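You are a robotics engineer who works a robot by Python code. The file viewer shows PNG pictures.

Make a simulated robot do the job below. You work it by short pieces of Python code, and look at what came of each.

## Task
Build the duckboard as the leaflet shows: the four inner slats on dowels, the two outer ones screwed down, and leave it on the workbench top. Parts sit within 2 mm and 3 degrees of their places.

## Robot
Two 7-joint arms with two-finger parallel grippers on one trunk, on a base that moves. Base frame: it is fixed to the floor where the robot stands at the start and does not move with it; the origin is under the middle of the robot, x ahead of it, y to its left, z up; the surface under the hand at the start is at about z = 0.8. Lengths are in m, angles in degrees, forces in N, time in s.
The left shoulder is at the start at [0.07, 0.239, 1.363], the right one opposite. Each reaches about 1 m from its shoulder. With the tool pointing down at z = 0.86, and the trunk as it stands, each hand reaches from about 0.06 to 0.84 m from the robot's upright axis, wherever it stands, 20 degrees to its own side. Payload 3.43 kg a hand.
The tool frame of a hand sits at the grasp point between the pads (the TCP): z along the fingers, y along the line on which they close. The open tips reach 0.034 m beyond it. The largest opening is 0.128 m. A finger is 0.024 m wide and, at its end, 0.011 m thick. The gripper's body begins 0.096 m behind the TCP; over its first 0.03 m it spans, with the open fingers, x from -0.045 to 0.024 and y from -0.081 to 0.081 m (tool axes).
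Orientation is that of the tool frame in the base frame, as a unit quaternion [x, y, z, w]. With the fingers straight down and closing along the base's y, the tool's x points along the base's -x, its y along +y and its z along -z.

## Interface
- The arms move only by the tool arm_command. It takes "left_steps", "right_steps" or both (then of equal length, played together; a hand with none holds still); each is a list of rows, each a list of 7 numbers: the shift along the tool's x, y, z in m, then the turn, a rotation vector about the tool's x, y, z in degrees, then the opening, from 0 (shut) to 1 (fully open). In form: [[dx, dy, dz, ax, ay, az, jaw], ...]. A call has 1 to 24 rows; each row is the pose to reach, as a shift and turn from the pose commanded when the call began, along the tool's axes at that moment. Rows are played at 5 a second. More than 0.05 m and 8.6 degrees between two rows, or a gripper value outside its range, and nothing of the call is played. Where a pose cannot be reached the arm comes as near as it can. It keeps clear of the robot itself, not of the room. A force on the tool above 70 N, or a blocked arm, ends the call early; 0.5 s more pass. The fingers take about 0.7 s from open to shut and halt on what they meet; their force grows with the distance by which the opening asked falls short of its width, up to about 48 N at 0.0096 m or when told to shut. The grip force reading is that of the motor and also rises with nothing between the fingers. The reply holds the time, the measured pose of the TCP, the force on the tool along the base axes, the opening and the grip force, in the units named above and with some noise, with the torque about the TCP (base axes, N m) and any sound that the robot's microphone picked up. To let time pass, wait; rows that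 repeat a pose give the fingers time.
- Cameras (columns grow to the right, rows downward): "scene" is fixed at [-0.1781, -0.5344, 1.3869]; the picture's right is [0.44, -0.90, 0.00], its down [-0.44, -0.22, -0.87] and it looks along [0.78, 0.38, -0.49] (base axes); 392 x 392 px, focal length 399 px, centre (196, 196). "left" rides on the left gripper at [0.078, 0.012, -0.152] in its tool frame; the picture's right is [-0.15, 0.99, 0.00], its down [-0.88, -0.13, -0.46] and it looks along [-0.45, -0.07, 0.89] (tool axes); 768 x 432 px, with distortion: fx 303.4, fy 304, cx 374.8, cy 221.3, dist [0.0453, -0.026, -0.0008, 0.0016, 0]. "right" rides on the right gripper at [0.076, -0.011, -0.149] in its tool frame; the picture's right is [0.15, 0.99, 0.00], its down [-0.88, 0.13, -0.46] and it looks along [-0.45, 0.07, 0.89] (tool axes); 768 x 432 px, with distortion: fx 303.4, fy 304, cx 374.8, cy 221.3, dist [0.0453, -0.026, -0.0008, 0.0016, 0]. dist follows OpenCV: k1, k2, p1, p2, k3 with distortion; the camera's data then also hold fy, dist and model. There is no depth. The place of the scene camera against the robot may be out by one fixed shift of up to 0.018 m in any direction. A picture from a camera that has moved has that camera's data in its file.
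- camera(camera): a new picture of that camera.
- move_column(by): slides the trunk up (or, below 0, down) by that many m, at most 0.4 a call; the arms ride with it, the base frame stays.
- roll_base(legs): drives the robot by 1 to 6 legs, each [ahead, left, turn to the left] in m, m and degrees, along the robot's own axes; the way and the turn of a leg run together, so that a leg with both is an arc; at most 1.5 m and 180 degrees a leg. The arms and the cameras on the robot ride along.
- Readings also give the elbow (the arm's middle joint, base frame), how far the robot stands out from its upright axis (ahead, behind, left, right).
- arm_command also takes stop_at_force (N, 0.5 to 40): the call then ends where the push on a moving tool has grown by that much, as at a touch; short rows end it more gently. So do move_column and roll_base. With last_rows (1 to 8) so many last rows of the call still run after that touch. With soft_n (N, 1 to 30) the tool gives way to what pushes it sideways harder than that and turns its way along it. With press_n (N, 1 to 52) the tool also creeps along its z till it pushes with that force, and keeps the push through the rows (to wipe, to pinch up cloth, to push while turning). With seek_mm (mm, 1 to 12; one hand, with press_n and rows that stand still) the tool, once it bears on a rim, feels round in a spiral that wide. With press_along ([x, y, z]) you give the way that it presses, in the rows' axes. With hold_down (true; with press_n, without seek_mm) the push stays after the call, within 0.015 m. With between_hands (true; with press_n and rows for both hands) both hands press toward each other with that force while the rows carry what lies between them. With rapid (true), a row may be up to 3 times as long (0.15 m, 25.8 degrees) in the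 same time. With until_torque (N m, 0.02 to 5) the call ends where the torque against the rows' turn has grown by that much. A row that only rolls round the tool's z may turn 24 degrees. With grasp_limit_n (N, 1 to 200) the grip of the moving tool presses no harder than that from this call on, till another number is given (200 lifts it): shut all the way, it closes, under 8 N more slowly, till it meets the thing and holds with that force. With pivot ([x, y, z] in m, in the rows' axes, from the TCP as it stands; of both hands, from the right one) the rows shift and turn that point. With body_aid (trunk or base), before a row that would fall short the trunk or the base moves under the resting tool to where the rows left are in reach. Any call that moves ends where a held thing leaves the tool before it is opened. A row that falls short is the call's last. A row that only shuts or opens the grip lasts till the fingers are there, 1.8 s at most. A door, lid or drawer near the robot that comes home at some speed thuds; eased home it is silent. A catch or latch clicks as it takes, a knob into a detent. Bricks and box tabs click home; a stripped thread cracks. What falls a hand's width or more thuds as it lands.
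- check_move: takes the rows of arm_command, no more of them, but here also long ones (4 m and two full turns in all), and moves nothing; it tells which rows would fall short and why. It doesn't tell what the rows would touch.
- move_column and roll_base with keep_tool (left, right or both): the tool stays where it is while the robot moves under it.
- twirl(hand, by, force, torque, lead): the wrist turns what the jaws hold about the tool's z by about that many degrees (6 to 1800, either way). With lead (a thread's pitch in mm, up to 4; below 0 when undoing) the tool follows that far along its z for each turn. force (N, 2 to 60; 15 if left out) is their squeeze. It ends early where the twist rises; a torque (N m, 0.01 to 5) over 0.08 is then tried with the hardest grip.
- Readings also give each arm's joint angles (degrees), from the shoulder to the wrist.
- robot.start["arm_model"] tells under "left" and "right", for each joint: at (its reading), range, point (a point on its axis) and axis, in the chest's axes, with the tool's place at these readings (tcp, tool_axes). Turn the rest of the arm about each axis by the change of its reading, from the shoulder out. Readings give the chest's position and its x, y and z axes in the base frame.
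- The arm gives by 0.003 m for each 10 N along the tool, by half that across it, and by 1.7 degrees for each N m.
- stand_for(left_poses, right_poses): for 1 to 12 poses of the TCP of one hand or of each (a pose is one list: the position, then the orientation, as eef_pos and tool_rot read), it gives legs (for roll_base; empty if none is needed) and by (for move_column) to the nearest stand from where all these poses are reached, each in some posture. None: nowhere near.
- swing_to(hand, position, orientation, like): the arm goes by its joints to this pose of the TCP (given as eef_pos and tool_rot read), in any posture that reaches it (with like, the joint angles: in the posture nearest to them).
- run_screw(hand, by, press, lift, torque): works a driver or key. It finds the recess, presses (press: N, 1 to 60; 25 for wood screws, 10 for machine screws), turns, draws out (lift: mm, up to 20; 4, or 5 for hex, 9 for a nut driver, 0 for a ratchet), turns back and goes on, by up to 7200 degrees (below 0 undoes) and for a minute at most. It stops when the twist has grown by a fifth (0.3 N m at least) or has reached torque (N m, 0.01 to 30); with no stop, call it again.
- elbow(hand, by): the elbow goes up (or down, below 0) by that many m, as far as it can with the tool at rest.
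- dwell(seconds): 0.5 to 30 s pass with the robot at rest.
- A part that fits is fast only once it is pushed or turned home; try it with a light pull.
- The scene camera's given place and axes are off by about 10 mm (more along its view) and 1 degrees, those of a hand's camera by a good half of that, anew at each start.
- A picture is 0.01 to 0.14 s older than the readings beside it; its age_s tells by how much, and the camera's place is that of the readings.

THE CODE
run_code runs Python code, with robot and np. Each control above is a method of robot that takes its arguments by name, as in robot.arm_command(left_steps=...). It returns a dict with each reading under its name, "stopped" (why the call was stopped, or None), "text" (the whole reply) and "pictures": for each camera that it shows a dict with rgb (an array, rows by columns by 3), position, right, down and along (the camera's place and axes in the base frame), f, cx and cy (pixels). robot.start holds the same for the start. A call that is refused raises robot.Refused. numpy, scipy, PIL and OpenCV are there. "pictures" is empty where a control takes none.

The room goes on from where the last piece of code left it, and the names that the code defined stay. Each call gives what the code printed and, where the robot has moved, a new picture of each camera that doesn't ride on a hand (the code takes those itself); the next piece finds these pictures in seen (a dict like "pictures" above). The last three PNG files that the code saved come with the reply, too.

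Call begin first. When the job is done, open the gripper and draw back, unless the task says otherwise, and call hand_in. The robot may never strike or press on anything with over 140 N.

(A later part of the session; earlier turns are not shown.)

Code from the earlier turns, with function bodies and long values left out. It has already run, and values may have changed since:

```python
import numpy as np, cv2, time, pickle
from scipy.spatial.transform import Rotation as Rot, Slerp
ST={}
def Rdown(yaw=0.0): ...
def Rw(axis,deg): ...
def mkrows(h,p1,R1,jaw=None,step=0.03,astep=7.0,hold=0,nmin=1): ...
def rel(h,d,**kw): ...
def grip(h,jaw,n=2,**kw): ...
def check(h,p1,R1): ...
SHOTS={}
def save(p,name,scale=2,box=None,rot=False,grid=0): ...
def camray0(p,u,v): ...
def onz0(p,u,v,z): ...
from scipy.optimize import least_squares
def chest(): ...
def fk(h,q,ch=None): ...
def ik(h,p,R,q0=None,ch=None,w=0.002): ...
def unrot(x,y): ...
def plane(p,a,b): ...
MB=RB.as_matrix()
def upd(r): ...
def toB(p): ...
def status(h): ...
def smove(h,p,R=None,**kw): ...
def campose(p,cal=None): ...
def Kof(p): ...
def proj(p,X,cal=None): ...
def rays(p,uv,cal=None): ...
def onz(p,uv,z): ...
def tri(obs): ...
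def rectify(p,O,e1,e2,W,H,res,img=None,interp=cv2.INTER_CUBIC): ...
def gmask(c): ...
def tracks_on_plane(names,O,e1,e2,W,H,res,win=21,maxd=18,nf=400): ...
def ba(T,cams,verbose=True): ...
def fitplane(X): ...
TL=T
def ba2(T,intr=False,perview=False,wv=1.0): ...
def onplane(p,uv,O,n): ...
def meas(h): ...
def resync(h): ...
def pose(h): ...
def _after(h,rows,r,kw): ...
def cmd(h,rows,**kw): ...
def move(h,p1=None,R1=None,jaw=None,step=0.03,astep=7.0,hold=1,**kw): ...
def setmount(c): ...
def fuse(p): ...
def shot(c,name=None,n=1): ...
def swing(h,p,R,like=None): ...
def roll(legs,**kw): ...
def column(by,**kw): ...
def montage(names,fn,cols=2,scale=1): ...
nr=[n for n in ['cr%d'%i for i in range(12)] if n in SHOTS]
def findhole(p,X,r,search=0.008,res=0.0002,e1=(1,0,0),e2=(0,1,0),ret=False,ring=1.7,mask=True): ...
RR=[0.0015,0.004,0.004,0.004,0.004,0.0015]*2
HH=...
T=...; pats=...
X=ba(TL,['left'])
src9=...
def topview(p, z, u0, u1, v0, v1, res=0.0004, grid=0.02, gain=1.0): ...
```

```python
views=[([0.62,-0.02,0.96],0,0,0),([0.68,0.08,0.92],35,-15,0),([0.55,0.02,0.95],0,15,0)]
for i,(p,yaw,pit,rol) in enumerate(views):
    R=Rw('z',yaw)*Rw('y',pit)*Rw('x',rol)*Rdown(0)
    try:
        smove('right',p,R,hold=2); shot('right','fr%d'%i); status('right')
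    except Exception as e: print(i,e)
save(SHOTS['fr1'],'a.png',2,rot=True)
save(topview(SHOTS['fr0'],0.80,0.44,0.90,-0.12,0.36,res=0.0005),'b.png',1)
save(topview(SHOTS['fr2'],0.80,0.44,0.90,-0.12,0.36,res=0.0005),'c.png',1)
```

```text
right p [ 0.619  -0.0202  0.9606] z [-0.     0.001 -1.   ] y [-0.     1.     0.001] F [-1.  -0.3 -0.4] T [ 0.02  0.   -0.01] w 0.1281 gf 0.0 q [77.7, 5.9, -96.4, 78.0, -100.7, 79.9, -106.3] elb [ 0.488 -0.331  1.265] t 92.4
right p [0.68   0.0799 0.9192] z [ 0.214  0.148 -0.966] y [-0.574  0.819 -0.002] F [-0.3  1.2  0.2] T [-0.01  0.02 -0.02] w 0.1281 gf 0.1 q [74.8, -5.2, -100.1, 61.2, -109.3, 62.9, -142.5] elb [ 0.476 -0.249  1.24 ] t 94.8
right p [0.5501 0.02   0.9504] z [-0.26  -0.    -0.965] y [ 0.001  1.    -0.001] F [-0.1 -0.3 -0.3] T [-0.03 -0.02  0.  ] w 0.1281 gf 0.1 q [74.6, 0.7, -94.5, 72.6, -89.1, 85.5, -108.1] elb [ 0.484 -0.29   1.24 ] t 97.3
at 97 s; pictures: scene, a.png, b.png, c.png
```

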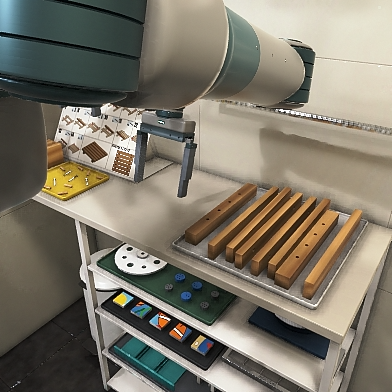

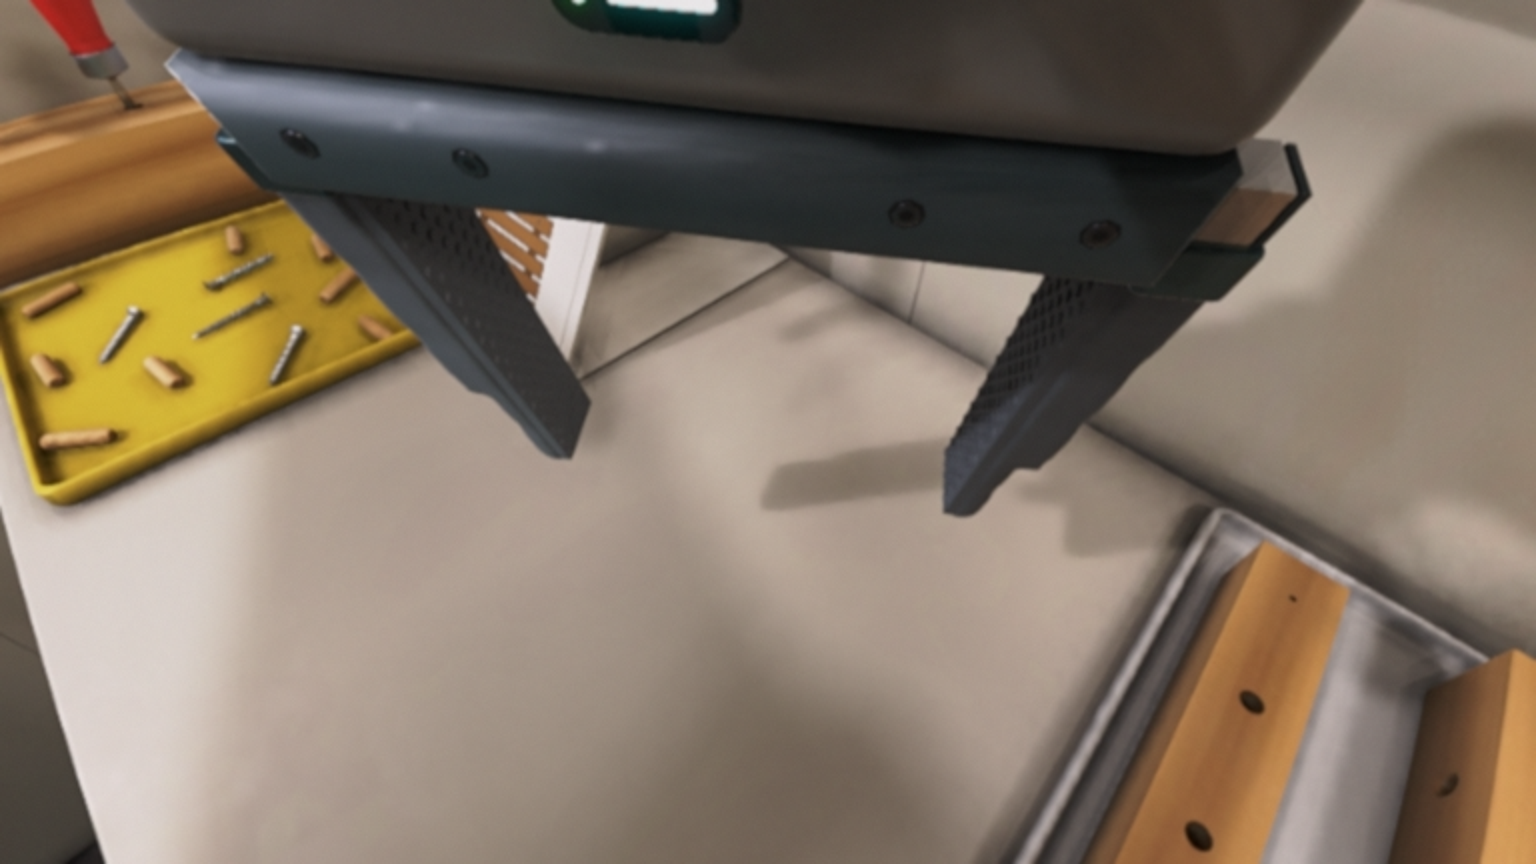

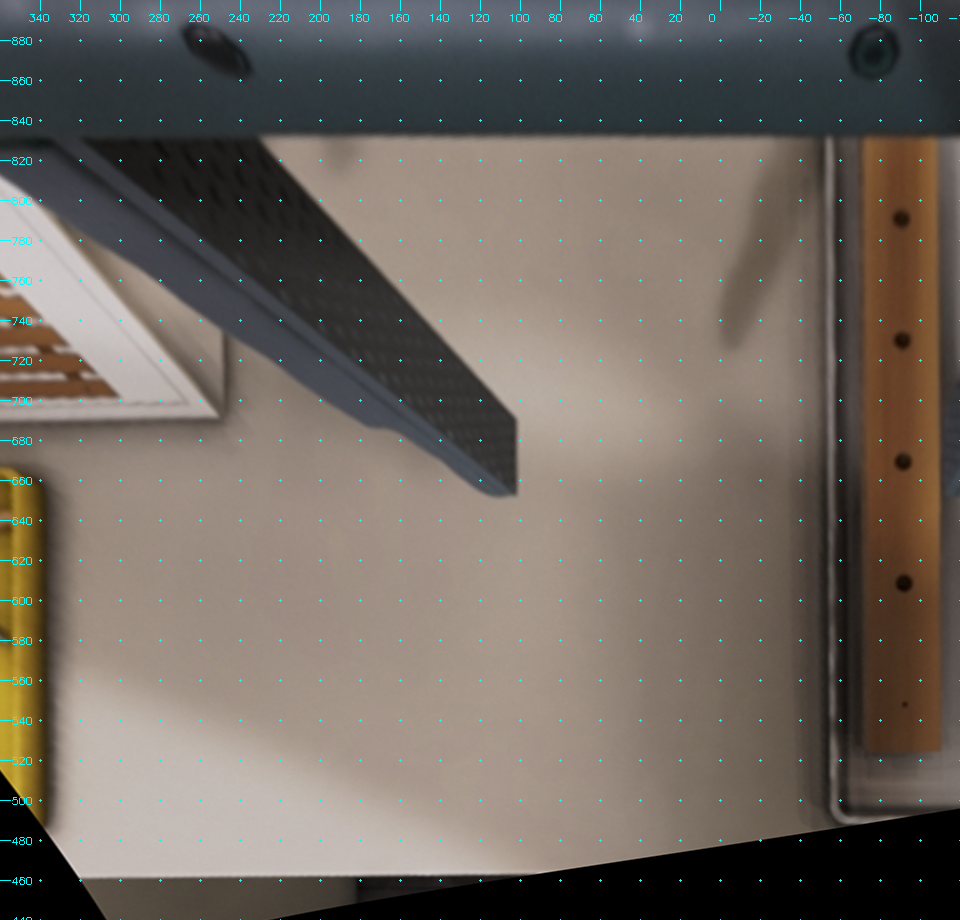

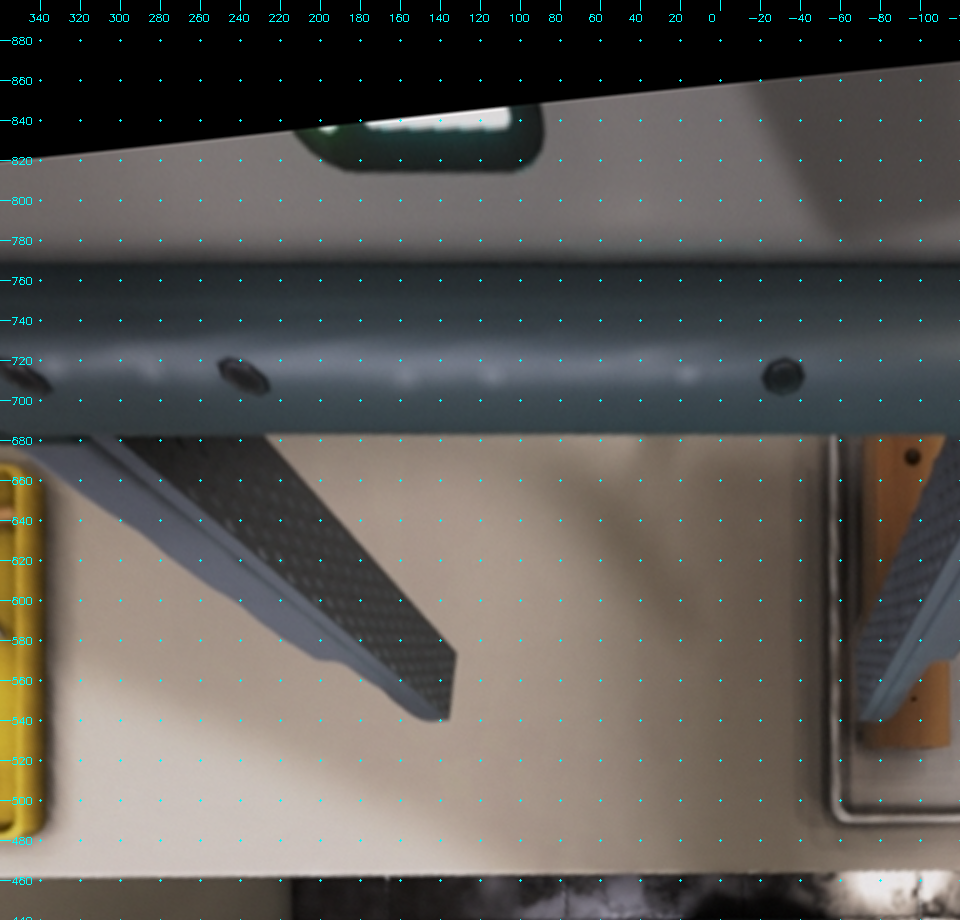

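```python
smove('right',[0.60,0.05,0.86],Rdown(0),jaw=0.0,hold=3); status('right')
shot('right','rclosed')
r=move('right',[0.60,0.05,0.825],Rdown(0),step=0.002,stop_at_force=3); status('right'); print(r['text'][-400:])
upd(robot.dwell(seconds=0.5)); status('right')
rel('right',[0,0,0.05])
print(ik('left',np.array([0.56,0.44,1.12]),Rdown(0))[3][3])
save(SHOTS['rclosed'],'a.png',2)
```

```text
right p [0.6004 0.0494 0.8598] z [-0.     0.001 -1.   ] y [0.    1.    0.001] F [ 0.2 -0.1 -0.5] T [0.01 0.04 0.  ] w 0.0 gf 33.6 q [69.9, -5.5, -101.3, 61.8, -104.1, 72.5, -108.5] elb [ 0.466 -0.247  1.205] t 98.7
STOPPED right stopped in row 16 (right hand): the force on the tool changed by as much as was asked; the commanded pose now lies on the row's line, as far along as the tool got
right p [0.6004 0.0503 0.8339] z [-0.002  0.002 -1.   ] y [0.001 1.    0.002] F [ 0.4 -1.2  0.9] T [-0.03  0.02  0.03] w 0.0 gf 34.0 q [67.7, -6.7, -102.2, 58.1, -104.7, 70.7, -110.2] elb [ 0.459 -0.238  1.192] t 102.9
2]
robot x, y, heading: [-0.0117, -0.0785, -8.9]
stands out: [0.652, 0.299, 0.677, 0.303]
chest position: [-0.0069, -0.0771, 1.3566]
chest axes: [[0.9877, -0.156, -0.0041], [0.156, 0.9878, -0.0021], [0.0044, 0.0014, 1.0]]
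stops so far: 2
stopped in row 16 (right hand): the force on the tool changed by as much as was asked; the commanded pose now lies on the row's line, as far along as the tool got
right p [0.6004 0.0503 0.8339] z [-0.002  0.002 -1.   ] y [0.001 1.    0.002] F [ 0.5 -0.5  0.7] T [-0.01 -0.04  0.  ] w 0.0 gf 34.2 q [67.7, -6.7, -102.3, 58.4, -104.9, 70.6, -109.9] elb [ 0.459 -0.238  1.192] t 103.4
[0.2471 0.5466 1.2847]
at 104 s; pictures: scene, a.png
```

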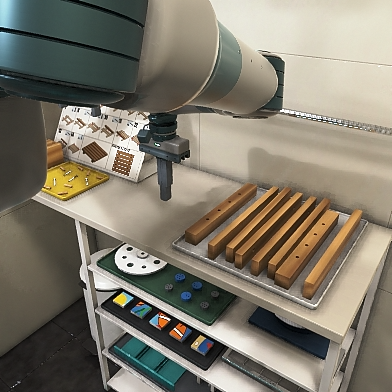

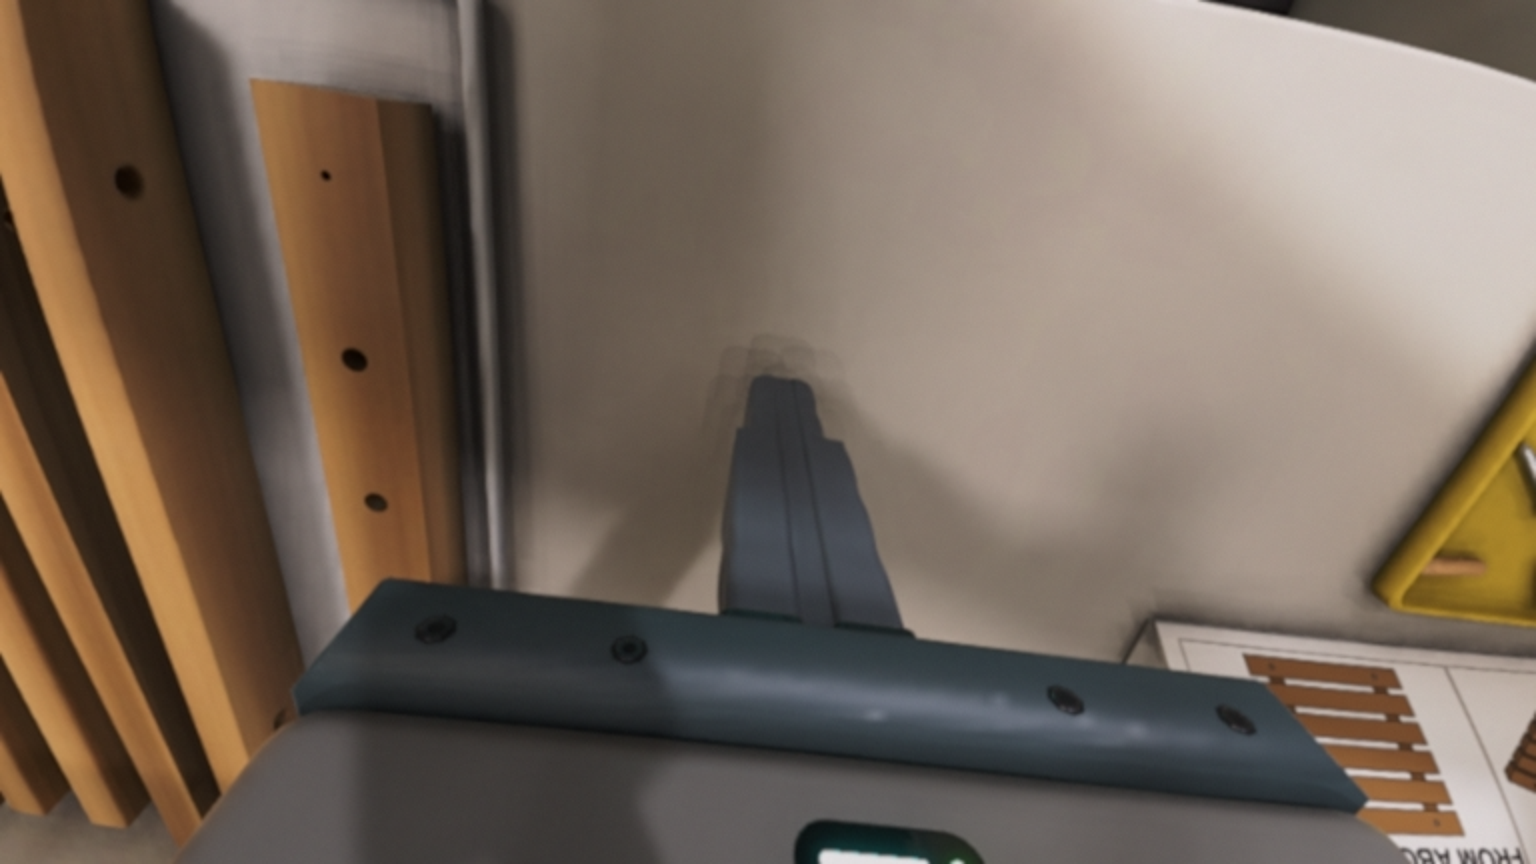

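```python
src10=r'''
def toolview(p,axis,val,a0,a1,b0,b1,res=0.0001,grid=0.005,gain=1.6,frame=None):
    # plane tool[axis]=val ; horizontal = first other axis (a), vertical(down) = second other axis (b)
    R=Rot.from_quat(p['tq']); P=p['tp']
    if frame is not None: P,R=frame
    ia,ib=[i for i in range(3) if i!=axis]
    o=np.zeros(3); o[axis]=val; o[ia]=a0; o[ib]=b0; E=R.as_matrix()
    im,_=rectify(p,P+E@o,E[:,ia],E[:,ib],int((a1-a0)/res),int((b1-b0)/res),res)
    im=np.ascontiguousarray((255*(im/255.)**(1/gain)).astype(np.uint8))
    if grid:
      for a in np.arange(np.ceil(a0/grid-1e-6)*grid,a1,grid):
        x=int(round((a-a0)/res)); cv2.putText(im,'%d'%round(a*1000),(x-8,12),0,0.35,(0,255,255),1)
        for b in np.arange(np.ceil(b0/grid-1e-6)*grid,b1,grid):
            y=int(round((b-b0)/res)); cv2.circle(im,(x,y),1,(255,0,0) if abs(a)<1e-6 or abs(b)<1e-6 else (0,255,255),-1)
      for b in np.arange(np.ceil(b0/grid-1e-6)*grid,b1,grid):
        cv2.putText(im,'%d'%round(b*1000),(0,int(round((b-b0)/res))+4),0,0.35,(0,255,255),1)
    return im
'''
open('lib10.py','w').write(src10); exec(src10)
a=toolview(SHOTS['rclosed'],0,0.012,-0.025,0.025,-0.04,0.045)
b=toolview(SHOTS['fr2'],1,0.064,-0.025,0.025,-0.04,0.045)
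c=toolview(SHOTS['fr2'],1,-0.064,-0.025,0.025,-0.04,0.045)
save(np.hstack([a,b,c]),'a.png',1)
b=toolview(SHOTS['cl5'],1,0.0638,-0.025,0.025,-0.04,0.045)
c=toolview(SHOTS['cl4'],1,-0.0638,-0.025,0.025,-0.04,0.045)
save(np.hstack([b,c]),'b.png',1)
```

```text
at 104 s; pictures: a.png, b.png
```

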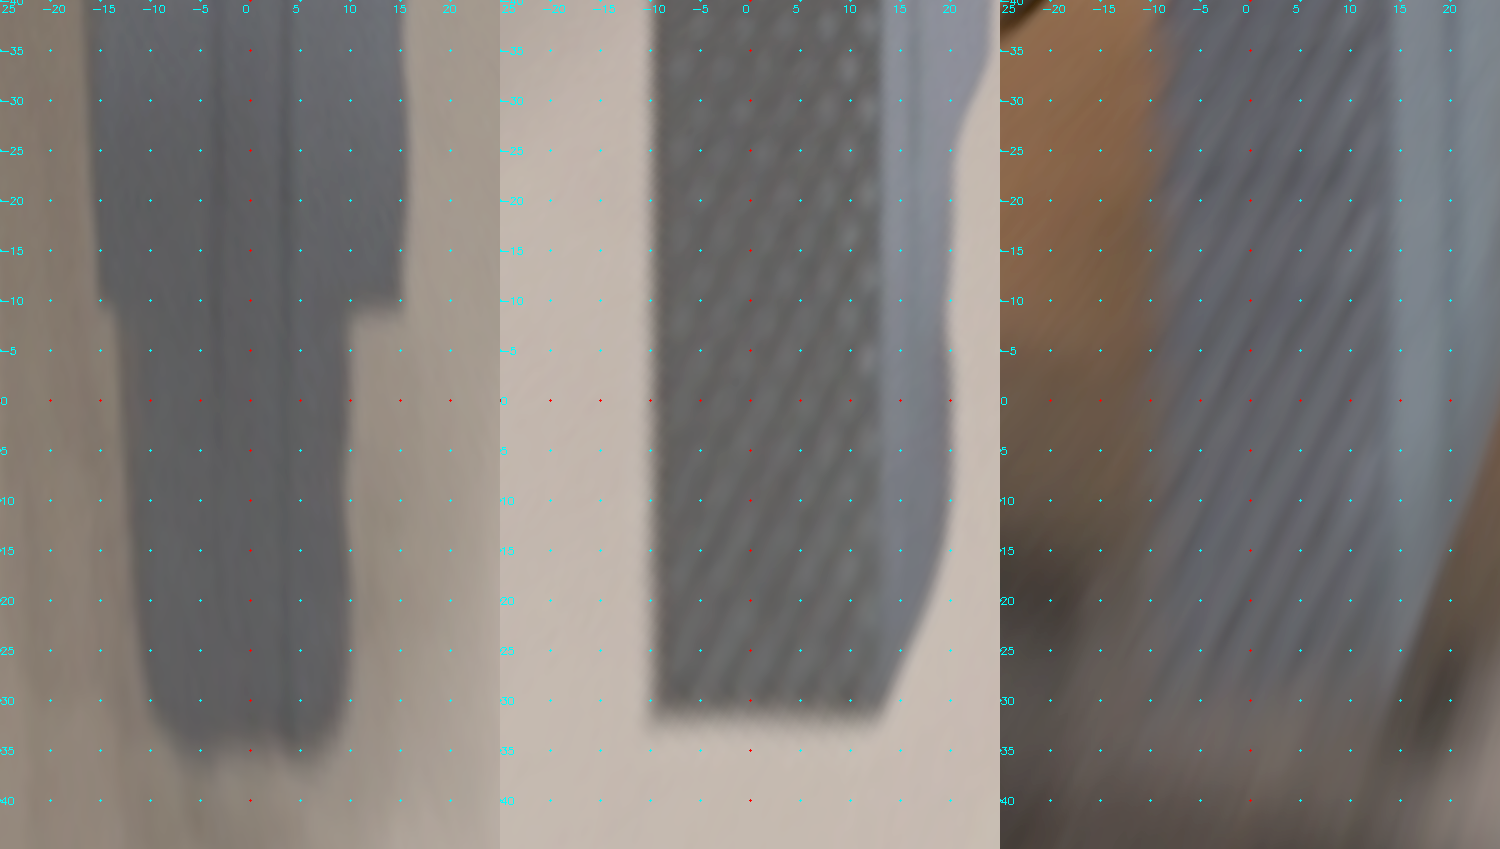

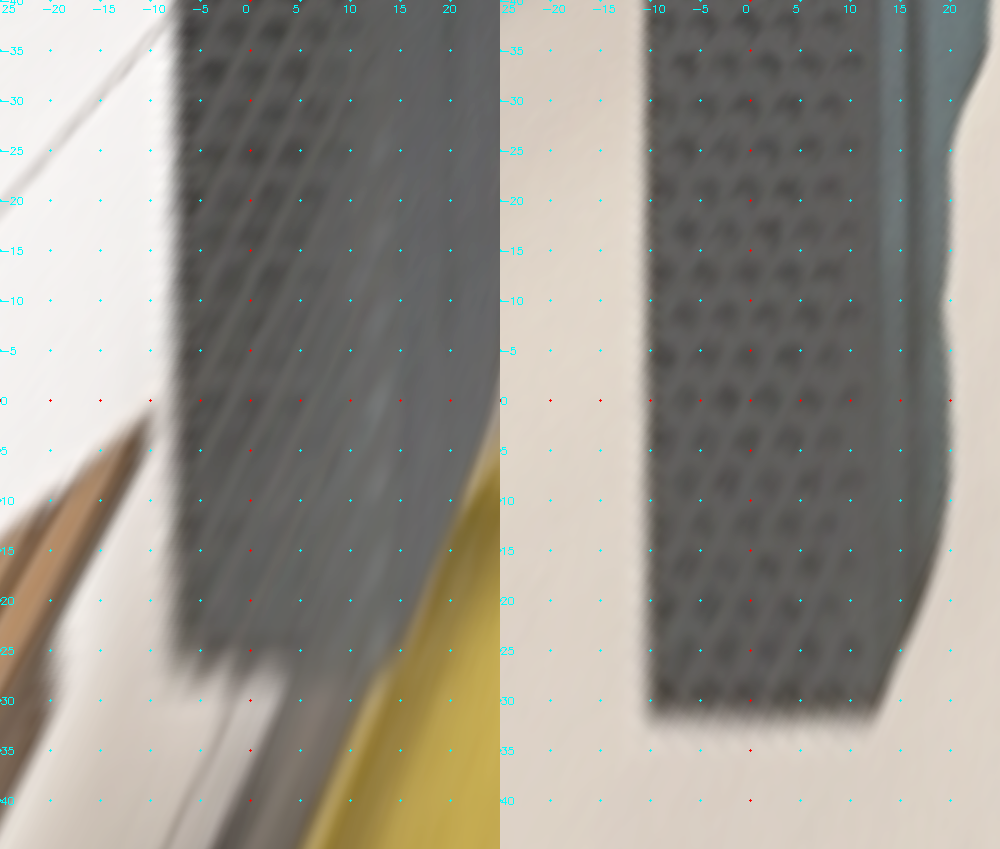

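```python
smove('left',[0.57,0.43,1.10],Rdown(0)); status('left')
cA=np.mean(HH[:6],0); dA=np.polyfit(np.array(HH[:6])[:,0],np.array(HH[:6])[:,1],1)[0]; yA=np.degrees(dA); print(cA,yA)
smove('right',[cA[0],cA[1],0.90],Rdown(yA),jaw=0.40,hold=2)
smove('right',[cA[0],cA[1],0.8545],Rdown(yA),step=0.01,stop_at_force=6); status('right')
grip('right',0.0,n=4); status('right')
rel('right',[0,0,0.05],step=0.01); status('right')
p=shot('right','railAheld'); save(p,'a.png',2)
```

```text
left p [0.5702 0.4299 1.0997] z [-0.001 -0.002 -1.   ] y [ 0.     1.    -0.002] F [ 0.  -0.7  0.1] T [ 0.01 -0.02 -0.02] w 0.1276 gf 0.1 q [60.4, 65.8, -51.8, 96.1, 79.3, -101.7, 25.1] elb [0.252 0.54  1.278] t 105.9
[ 0.6797 -0.0855  0.8376] 0.42017777749112134
STOPPED right stopped in row 5 (right hand): the force on the tool changed by as much as was asked; the commanded pose now lies on the row's line, as far along as the tool got
right p [ 0.6791 -0.0846  0.8723] z [-0.004 -0.004 -1.   ] y [-0.007  1.    -0.004] F [-0.2 -0.6  1. ] T [-0.04  0.02  0.  ] w 0.0512 gf 0.3 q [72.5, 6.6, -99.8, 60.8, -100.1, 71.6, -123.0] elb [ 0.479 -0.337  1.222] t 109.8
right p [ 0.6791 -0.0846  0.8723] z [-0.004 -0.004 -1.   ] y [-0.007  1.    -0.004] F [ 0.2  0.2 -0.3] T [-0.01 -0.02 -0.01] w 0.0001 gf 32.6 q [72.5, 6.7, -99.8, 61.2, -100.4, 71.4, -122.6] elb [ 0.477 -0.337  1.221] t 111.2
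right p [ 0.6797 -0.0854  0.922 ] z [-0.    -0.004 -1.   ] y [-0.007  1.    -0.004] F [ 0.2  0.5 -0.8] T [-0.01 -0.01  0.01] w 0.0001 gf 33.0 q [76.5, 8.7, -98.6, 66.7, -98.8, 75.0, -120.1] elb [ 0.484 -0.353  1.254] t 112.9
at 113 s; pictures: scene, a.png
```

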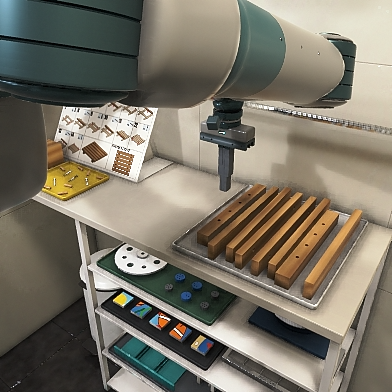

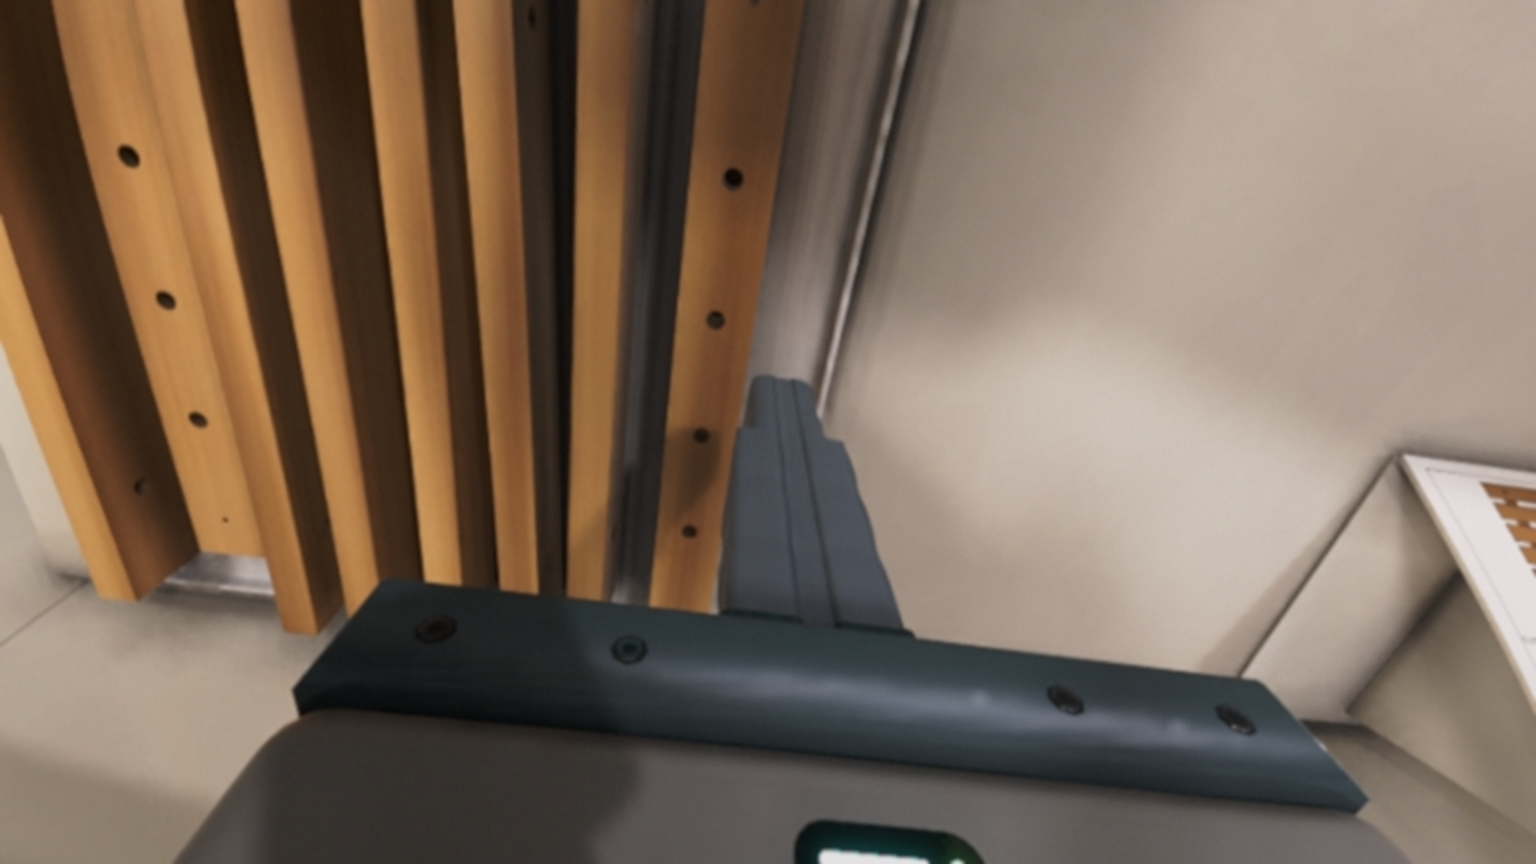

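```python
a=topview(SHOTS['railAheld'],0.8375,0.50,0.86,-0.20,-0.02,res=0.0005)
b=topview(SHOTS['rclosed'],0.8375,0.50,0.86,-0.20,-0.02,res=0.0005)
c=topview(SHOTS['fr0'],0.8375,0.50,0.86,-0.20,-0.02,res=0.0005)
save(np.hstack([c,b,a]),'a.png',1.3)
print(r['text'])
```

```text
clock: 102.9
left_eef_pos: [0.6247, 0.2368, 1.0787]
left_tool_rot: [0.079, 0.997, -0.002, -0.001]
left_wrist_force: [0.5, 0.7, 0.3]
left_wrist_torque: [0.04, -0.01, 0.03]
left_width: 0.1276
left_gripper_force: 0.0
left_joint angles: [60.6, 58.1, -54.5, 102.6, 77.2, -102.6, 38.2]
left_elbow: [0.3736, 0.4585, 1.2497]
right_eef_pos: [0.6009, -0.0442, 0.8339]
right_tool_rot: [0.079, 0.997, 0.001, -0.001]
right_wrist_force: [0.2, -1.2, 0.9]
right_wrist_torque: [-0.03, 0.02, 0.03]
right_width: 0.0
right_gripper_force: 34.0
right_joint angles: [67.7, -6.7, -102.2, 58.1, -104.7, 70.7, -110.2]
right_elbow: [0.4164, -0.307, 1.1915]
right joints allow a turn about the tool's z of: [300.0, -60.0]
trunk travel left (down, up): [-0.838, 0.102]
robot x, y, heading: [-0.0117, -0.0785, -8.9]
stands out: [0.652, 0.299, 0.677, 0.303]
chest position: [-0.0069, -0.0771, 1.3566]
chest axes: [[0.9877, -0.156, -0.0041], [0.156, 0.9878, -0.0021], [0.0044, 0.0014, 1.0]]
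stops so far: 2
stopped in row 16 (right hand): the force on the tool changed by as much as was asked; the commanded pose now lies on the row's line, as far along as the tool got
at 113 s; pictures: a.png
```

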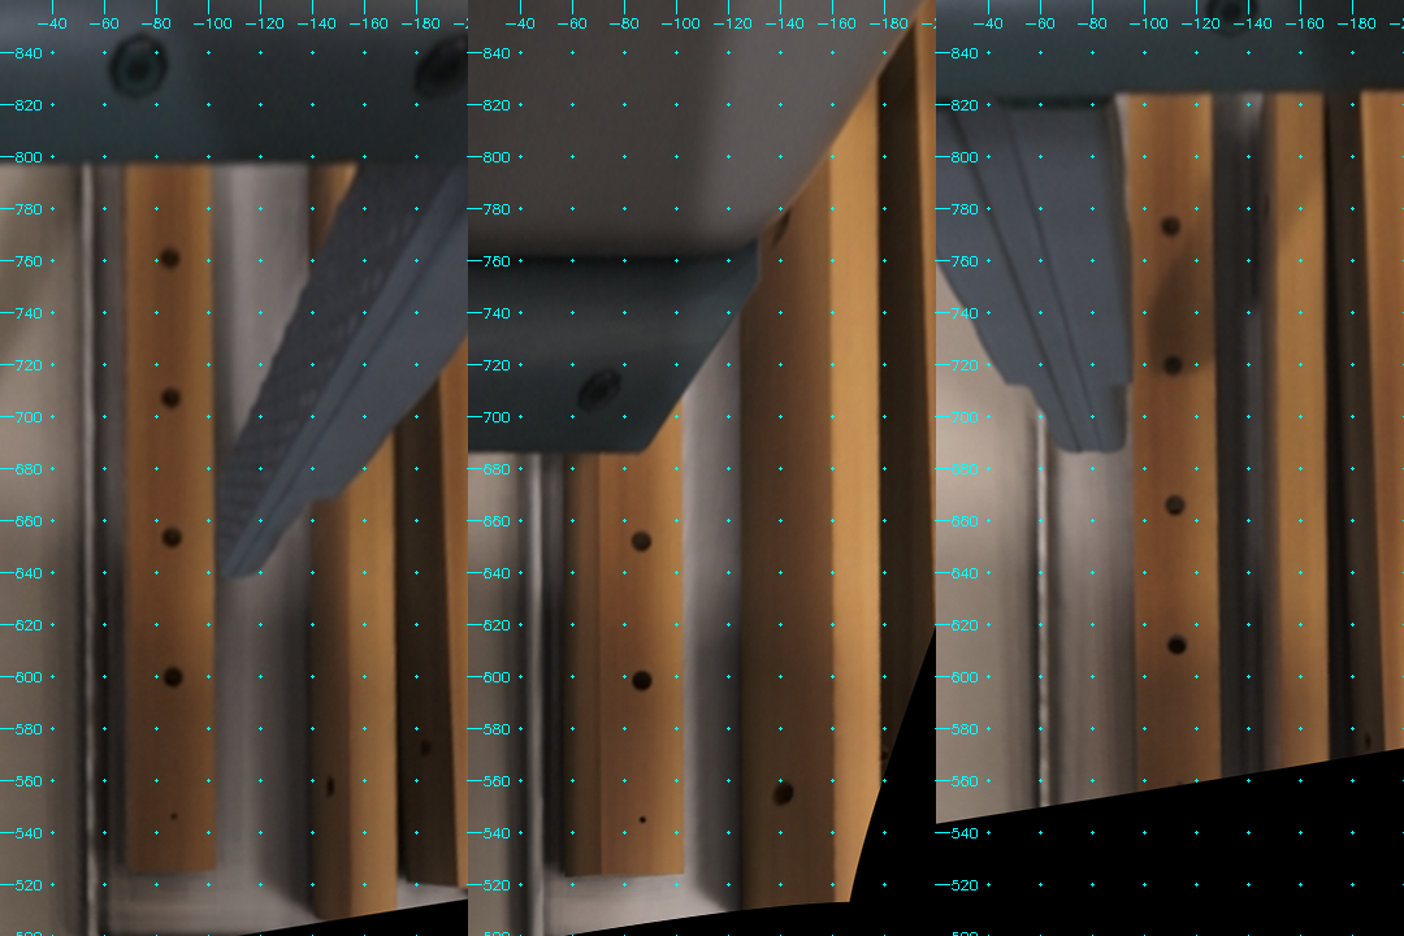

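```python
src11=r'''
PITCH=0.0536
def railholes(c,yaw):
    d=np.array([np.cos(np.radians(yaw)),np.sin(np.radians(yaw)),0])
    return np.array([np.array(c)+d*PITCH*(i-2.5) for i in range(6)])
def locrail(ps,c,yaw,search=0.006,skip=(),verbose=True):
    Hs=railholes(c,yaw); A=[];I=[]
    for p in ps:
        for i,X in enumerate(Hs):
            if i in skip: continue
            big=0<i<5
            Y,mx=findhole(p,X,0.004 if big else 0.0015,search=search if big else min(search,0.004),ring=1.5 if big else 2.5)
            if mx>0.88: A.append(Y); I.append(i)
    if len(set(I))<2: raise Exception('rail not found %s'%I)
    A=np.array(A); I=np.array(I)
    s=least_squares(lambda x:(railholes([x[0],x[1],c[2]],x[2])[I]-A)[:,:2].ravel()*1000,[c[0],c[1],yaw],loss='soft_l1',f_scale=0.4)
    if verbose: print('rail',s.x.round(4),'holes',I,'rms mm',np.sqrt(np.mean(s.fun**2)).round(2))
    return np.array([s.x[0],s.x[1],c[2]]),s.x[2]
'''
open('lib11.py','w').write(src11); exec(src11)
print(ST['chest position'])
cA,yA=locrail([SHOTS['railAheld']],[0.6925,-0.111,0.8375],1.0)
smove('right',[cA[0],cA[1],0.89],Rdown(yA),jaw=0.345,step=0.015,hold=2)
p=shot('right'); c2,y2=locrail([p],cA,yA)
assert np.linalg.norm(c2-cA)<0.002
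cA=(cA+c2)/2; yA=(yA+y2)/2
r=smove('right',[cA[0],cA[1],0.8545],Rdown(yA),step=0.01,stop_at_force=6); status('right')
if not r['stopped']:
    grip('right',0.0,n=4); status('right')
    rel('right',[0,0,0.05],step=0.01); status('right')
p=shot('right','railAheld'); save(p,'a.png',2)
```

```text
[ 0.0055 -0.0775  1.3567]
rail [ 0.6927 -0.1112  0.872 ] holes [1 2 3 4] rms mm 0.29
rail [ 0.6918 -0.1111  0.8046] holes [1 2 3 4] rms mm 0.34
right p [ 0.6924 -0.1113  0.8544] z [ 0.001  0.    -1.   ] y [-0.015  1.     0.   ] F [ 0.5 -0.5  0.4] T [0.01 0.02 0.01] w 0.044 gf 0.0 q [71.3, 7.9, -99.8, 58.0, -100.3, 69.6, -127.3] elb [ 0.471 -0.347  1.213] t 116.8
right p [ 0.6924 -0.1113  0.8544] z [ 0.001  0.    -1.   ] y [-0.015  1.     0.   ] F [ 0.6 -1.2  0.2] T [ 0.01 -0.05 -0.08] w 0.0313 gf 47.4 q [71.3, 7.8, -99.9, 57.8, -100.2, 69.6, -127.5] elb [ 0.476 -0.346  1.215] t 118.0
right p [ 0.6923 -0.1113  0.9043] z [ 0.002 -0.    -1.   ] y [-0.016  1.    -0.   ] F [-0.3 -0.5 -1.9] T [ 0.01 -0.03 -0.02] w 0.0313 gf 48.4 q [75.2, 10.1, -98.9, 64.3, -99.0, 73.2, -124.2] elb [ 0.485 -0.363  1.245] t 119.6
at 120 s; pictures: scene, a.png
```

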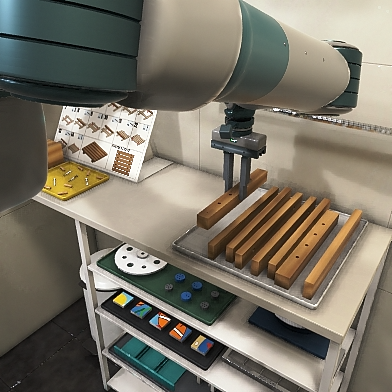

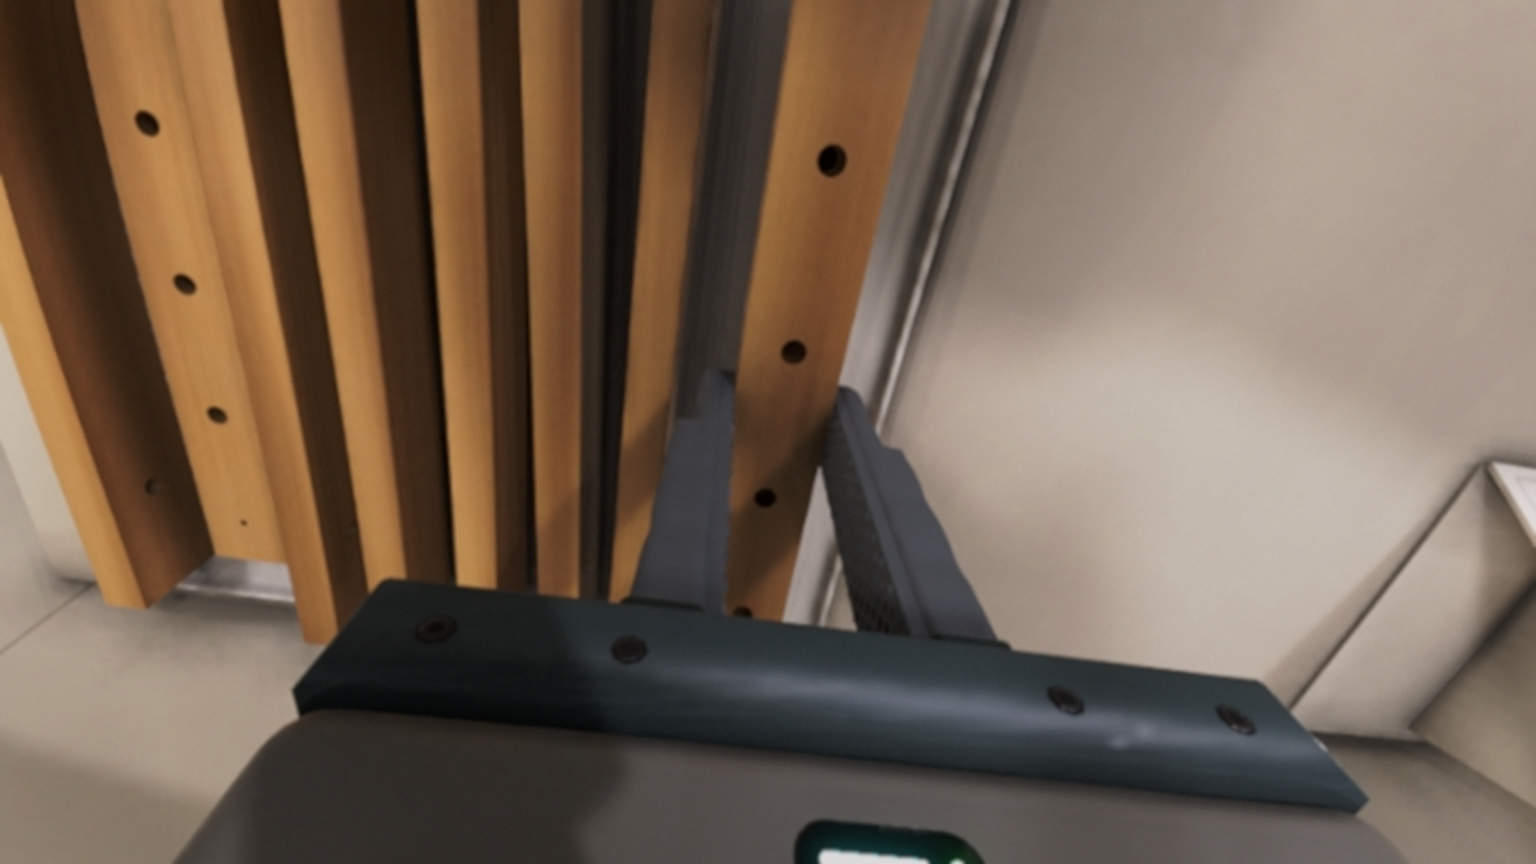

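```python
smove('right',[0.60,-0.05,0.91],Rdown(0),step=0.02)
smove('right',[0.60,0.215,0.90],Rdown(0),step=0.025); status('right')
smove('right',[0.60,0.215,0.860],Rdown(0),step=0.015)
r=smove('right',[0.60,0.215,0.844],Rdown(0),step=0.002,stop_at_force=4); status('right')
grip('right',0.45,n=3)
rel('right',[0,0,0.06],step=0.015)
p=shot('right','railA1'); save(p,'a.png',2)
cL,yL=locrail([p],[0.60,0.215,0.832],0)
```

```text
Traceback (most recent call last):
  File "code29", line 3, in <module>
    smove('right',[0.60,0.215,0.90],Rdown(0),step=0.025); status('right')
    ~~~~~^^^^^^^^^^^^^^^^^^^^^^^^^^^^^^^^^^^^^^^^^^^^^^^
Exception: right hand would fall short: row 3 (row 3: joint 2 at its end (1 is at the shoulder); short by 0.051 m and 0.0 degrees; no clear posture reaches the last pose from here; it does with the base 0.071 m ahead and 0.071 to the left; it does with the tool turned by [18.0, -24.0, 0.0] degrees about the base axes; with body_aid the robot looks for a place from which the rows are in reach)
at 122 s; pictures: scene
```

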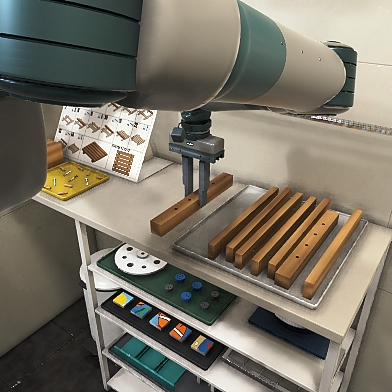

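```python
def chest_at(u,v,hd,z=1.357):
    C=Rw('z',hd).as_matrix(); return (np.array([u,v,z])+C@np.array([0.005,0,0]),C)
print(ST['robot x, y, heading'],MB@np.r_[ST['robot x, y, heading'][:2],0],ST['chest position'])
for (u,v,hd) in [(0.07,-0.08,0),(0.07,-0.08,9),(0.07,-0.08,15),(0.07,-0.12,18),(0.07,-0.16,24),(0.0,-0.08,12),(0.07,-0.02,0)]:
    ch=chest_at(u,v,hd); out=[]
    for P in [(0.47,0.205,0.9),(0.52,0.205,0.87),(0.68,0.205,0.87),(0.68,-0.39,0.86)]:
        q,e,ea,pts=ik('right',np.array(P),Rdown(0),ch=ch,w=0.001); out.append('%.0f(j2 %.0f j4 %.0f)'%(e*1000,q[1],q[3]))
    for P in [(0.51,0.35,0.84),(0.52,0.51,0.84),(0.63,0.49,0.84),(0.6,0.1,0.9)]:
        q,e,ea,pts=ik('left',np.array(P),Rdown(0),ch=ch,w=0.001); out.append('%.0f(e %.2f %.2f %.2f)'%(e*1000,*pts[3]))
    print(u,v,hd,*out)
for z in (0.1,0.2,0.3): print(z,onz(SHOTS['cl4'],(195,955-864),z),onz(SHOTS['cl4'],(170,1000-864),z),onz(SHOTS['cl3'],(895-768,508-432),z))
```

```text
[-0.0117, -0.0785, -8.9] [ 0.0007 -0.0794  0.    ] [ 0.0055 -0.0773  1.3567]
0.07 -0.08 0 0(j2 -22 j4 72) 0(j2 -22 j4 61) 25(j2 -22 j4 40) 0(j2 43 j4 87) 0(e 0.26 0.54 1.19) 0(e 0.23 0.56 1.24) 0(e 0.31 0.51 1.19) 0(e 0.41 0.38 1.11)
0.07 -0.08 9 0(j2 -13 j4 80) 0(j2 -13 j4 70) 0(j2 -22 j4 26) 0(j2 56 j4 94) 0(e 0.23 0.52 1.15) 0(e 0.20 0.55 1.19) 0(e 0.30 0.49 1.16) 0(e 0.39 0.36 1.11)
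0.07 -0.08 15 0(j2 -7 j4 85) 0(j2 -6 j4 76) 0(j2 -10 j4 43) 0(j2 64 j4 98) 0(e 0.21 0.51 1.13) 0(e 0.19 0.53 1.17) 0(e 0.30 0.47 1.16) 0(e 0.37 0.35 1.11)
0.07 -0.12 18 0(j2 -9 j4 80) 0(j2 -8 j4 70) 0(j2 -14 j4 33) 0(j2 65 j4 101) 0(e 0.20 0.47 1.14) 0(e 0.19 0.49 1.16) 0(e 0.31 0.42 1.17) 0(e 0.35 0.33 1.12)
0.07 -0.16 24 0(j2 -7 j4 76) 0(j2 -7 j4 67) 0(j2 -13 j4 29) 0(j2 69 j4 105) 0(e 0.18 0.42 1.13) 0(e 0.20 0.43 1.16) 2(e 0.37 0.31 1.20) 0(e 0.33 0.30 1.12)
0.0 -0.08 12 0(j2 -9 j4 73) 0(j2 -10 j4 61) 13(j2 -22 j4 13) 0(j2 54 j4 81) 0(e 0.20 0.48 1.13) 0(e 0.19 0.51 1.16) 0(e 0.31 0.42 1.17) 0(e 0.35 0.32 1.13)
0.07 -0.02 0 0(j2 -14 j4 85) 0(j2 -15 j4 74) 3(j2 -22 j4 35) 0(j2 48 j4 84) 0(e 0.28 0.58 1.16) 0(e 0.24 0.62 1.23) 0(e 0.32 0.57 1.18) 0(e 0.43 0.39 1.10)
0.1 [ 0.2761 -0.0916  0.1   ] [ 0.2368 -0.2884  0.1   ] [ 0.2619 -0.2282  0.1   ]
0.2 [ 0.3026 -0.0348  0.2   ] [ 0.2673 -0.2116  0.2   ] [ 0.2891 -0.1599  0.2   ]
0.3 [0.3291 0.022  0.3   ] [ 0.2978 -0.1347  0.3   ] [ 0.3164 -0.0916  0.3   ]
at 122 s; pictures: none, as the robot has not moved
```

```python
smove('left',[0.56,0.39,1.00],Rdown(0)); status('left')
for ch in [chest_at(0.035,-0.11,7),chest_at(0.07,-0.11,17)]: print(ik('left',*pose('left'),ch=ch)[3][3])
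def basepose():
    x,y,h=ST['robot x, y, heading']; return (MB@np.array([x,y,0]))[:2],h+9
def goto_base(u,v,hd,**kw):
    p,h=basepose(); d=Rw('z',-(h+hd)/2).apply([u-p[0],v-p[1],0])
    r=roll([[float(d[0]),float(d[1]),float(hd-h)]],**kw); print(basepose(),'left elbow',ST['left_elbow']); return r
goto_base(0.035,-0.11,7,keep_tool='both')
if ST['left_elbow'][1]<0.53: goto_base(0.07,-0.11,17,keep_tool='both')
status('left'); status('right')
```

```text
left p [0.5603 0.3902 1.0006] z [-0.001 -0.001 -1.   ] y [ 0.     1.    -0.001] F [-1.   0.4 -0.3] T [-0.02 -0.01  0.02] w 0.1276 gf 0.2 q [50.9, 63.5, -54.4, 99.2, 73.7, -92.1, 30.0] elb [0.248 0.531 1.238] t 123.1
[0.2434 0.5073 1.224 ]
[0.2421 0.5005 1.2067]
None [0.016, -0.1117, -2.2] []
(array([ 0.0333, -0.1078]), 6.8) left elbow [0.2371 0.5094 1.2236]
None [0.0517, -0.1223, 8.3] []
(array([ 0.0702, -0.1127]), 17.3) left elbow [0.2423 0.5014 1.2011]
left p [0.5612 0.3909 0.9997] z [-0.004 -0.002 -1.   ] y [-0.001  1.    -0.002] F [-0.8  0.2  0.2] T [ 0.03 -0.02  0.  ] w 0.1276 gf 0.0 q [57.1, 47.3, -58.3, 96.5, 69.1, -98.2, 24.6] elb [0.242 0.501 1.201] t 127.3
right p [ 0.5998 -0.0491  0.9101] z [ 0.004 -0.002 -1.   ] y [-0.001  1.    -0.002] F [-0.2  0.7 -2.2] T [ 0.02 -0.02 -0.04] w 0.0313 gf 48.1 q [74.0, 28.0, -102.1, 106.6, -110.1, 75.8, -80.4] elb [ 0.62  -0.379  1.244] t 127.3
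at 127 s; pictures: scene
```

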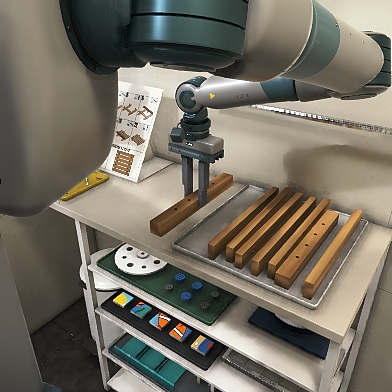

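```python
smove('left',[0.55,0.43,1.00],Rdown(0)); status('left')
smove('right',[0.60,0.205,0.90],Rdown(0),step=0.025); status('right')
smove('right',[0.60,0.205,0.860],Rdown(0),step=0.015)
r=smove('right',[0.60,0.205,0.844],Rdown(0),step=0.002,stop_at_force=4); status('right')
grip('right',0.45,n=3)
rel('right',[0,0,0.06],step=0.015)
p=shot('right','railA1'); save(p,'a.png',2)
cL,yL=locrail([p],[0.60,0.205,0.832],0)
```

```text
left p [0.549  0.4302 1.0006] z [-0.002 -0.001 -1.   ] y [-0.     1.    -0.001] F [-1.   0.3 -0.2] T [0.01 0.01 0.03] w 0.1276 gf 0.0 q [56.6, 50.7, -57.2, 94.4, 70.0, -96.9, 19.6] elb [0.22  0.511 1.209] t 128.4
right p [0.5993 0.2047 0.8998] z [ 0.003  0.    -1.   ] y [-0.001  1.     0.   ] F [ 0.2 -0.4 -2. ] T [ 0.01 -0.03 -0.02] w 0.0313 gf 48.5 q [72.0, -6.6, -98.4, 64.2, -104.1, 76.8, -89.3] elb [ 0.564 -0.127  1.221] t 131.2
STOPPED right stopped in row 9 (right hand): the force on the tool changed by as much as was asked; the commanded pose now lies on the row's line, as far along as the tool got
right p [0.6013 0.2055 0.8498] z [ 0.002 -0.002 -1.   ] y [-0.001  1.    -0.002] F [ 0.1 -0.4 -2.6] T [0.02 0.01 0.02] w 0.0313 gf 48.7 q [68.0, -8.5, -100.3, 57.3, -105.7, 72.7, -92.7] elb [ 0.549 -0.117  1.197] t 134.8
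rail [0.6002 0.2049 0.2878] holes [1 2 3 4] rms mm 0.15
at 138 s; pictures: scene, a.png
```

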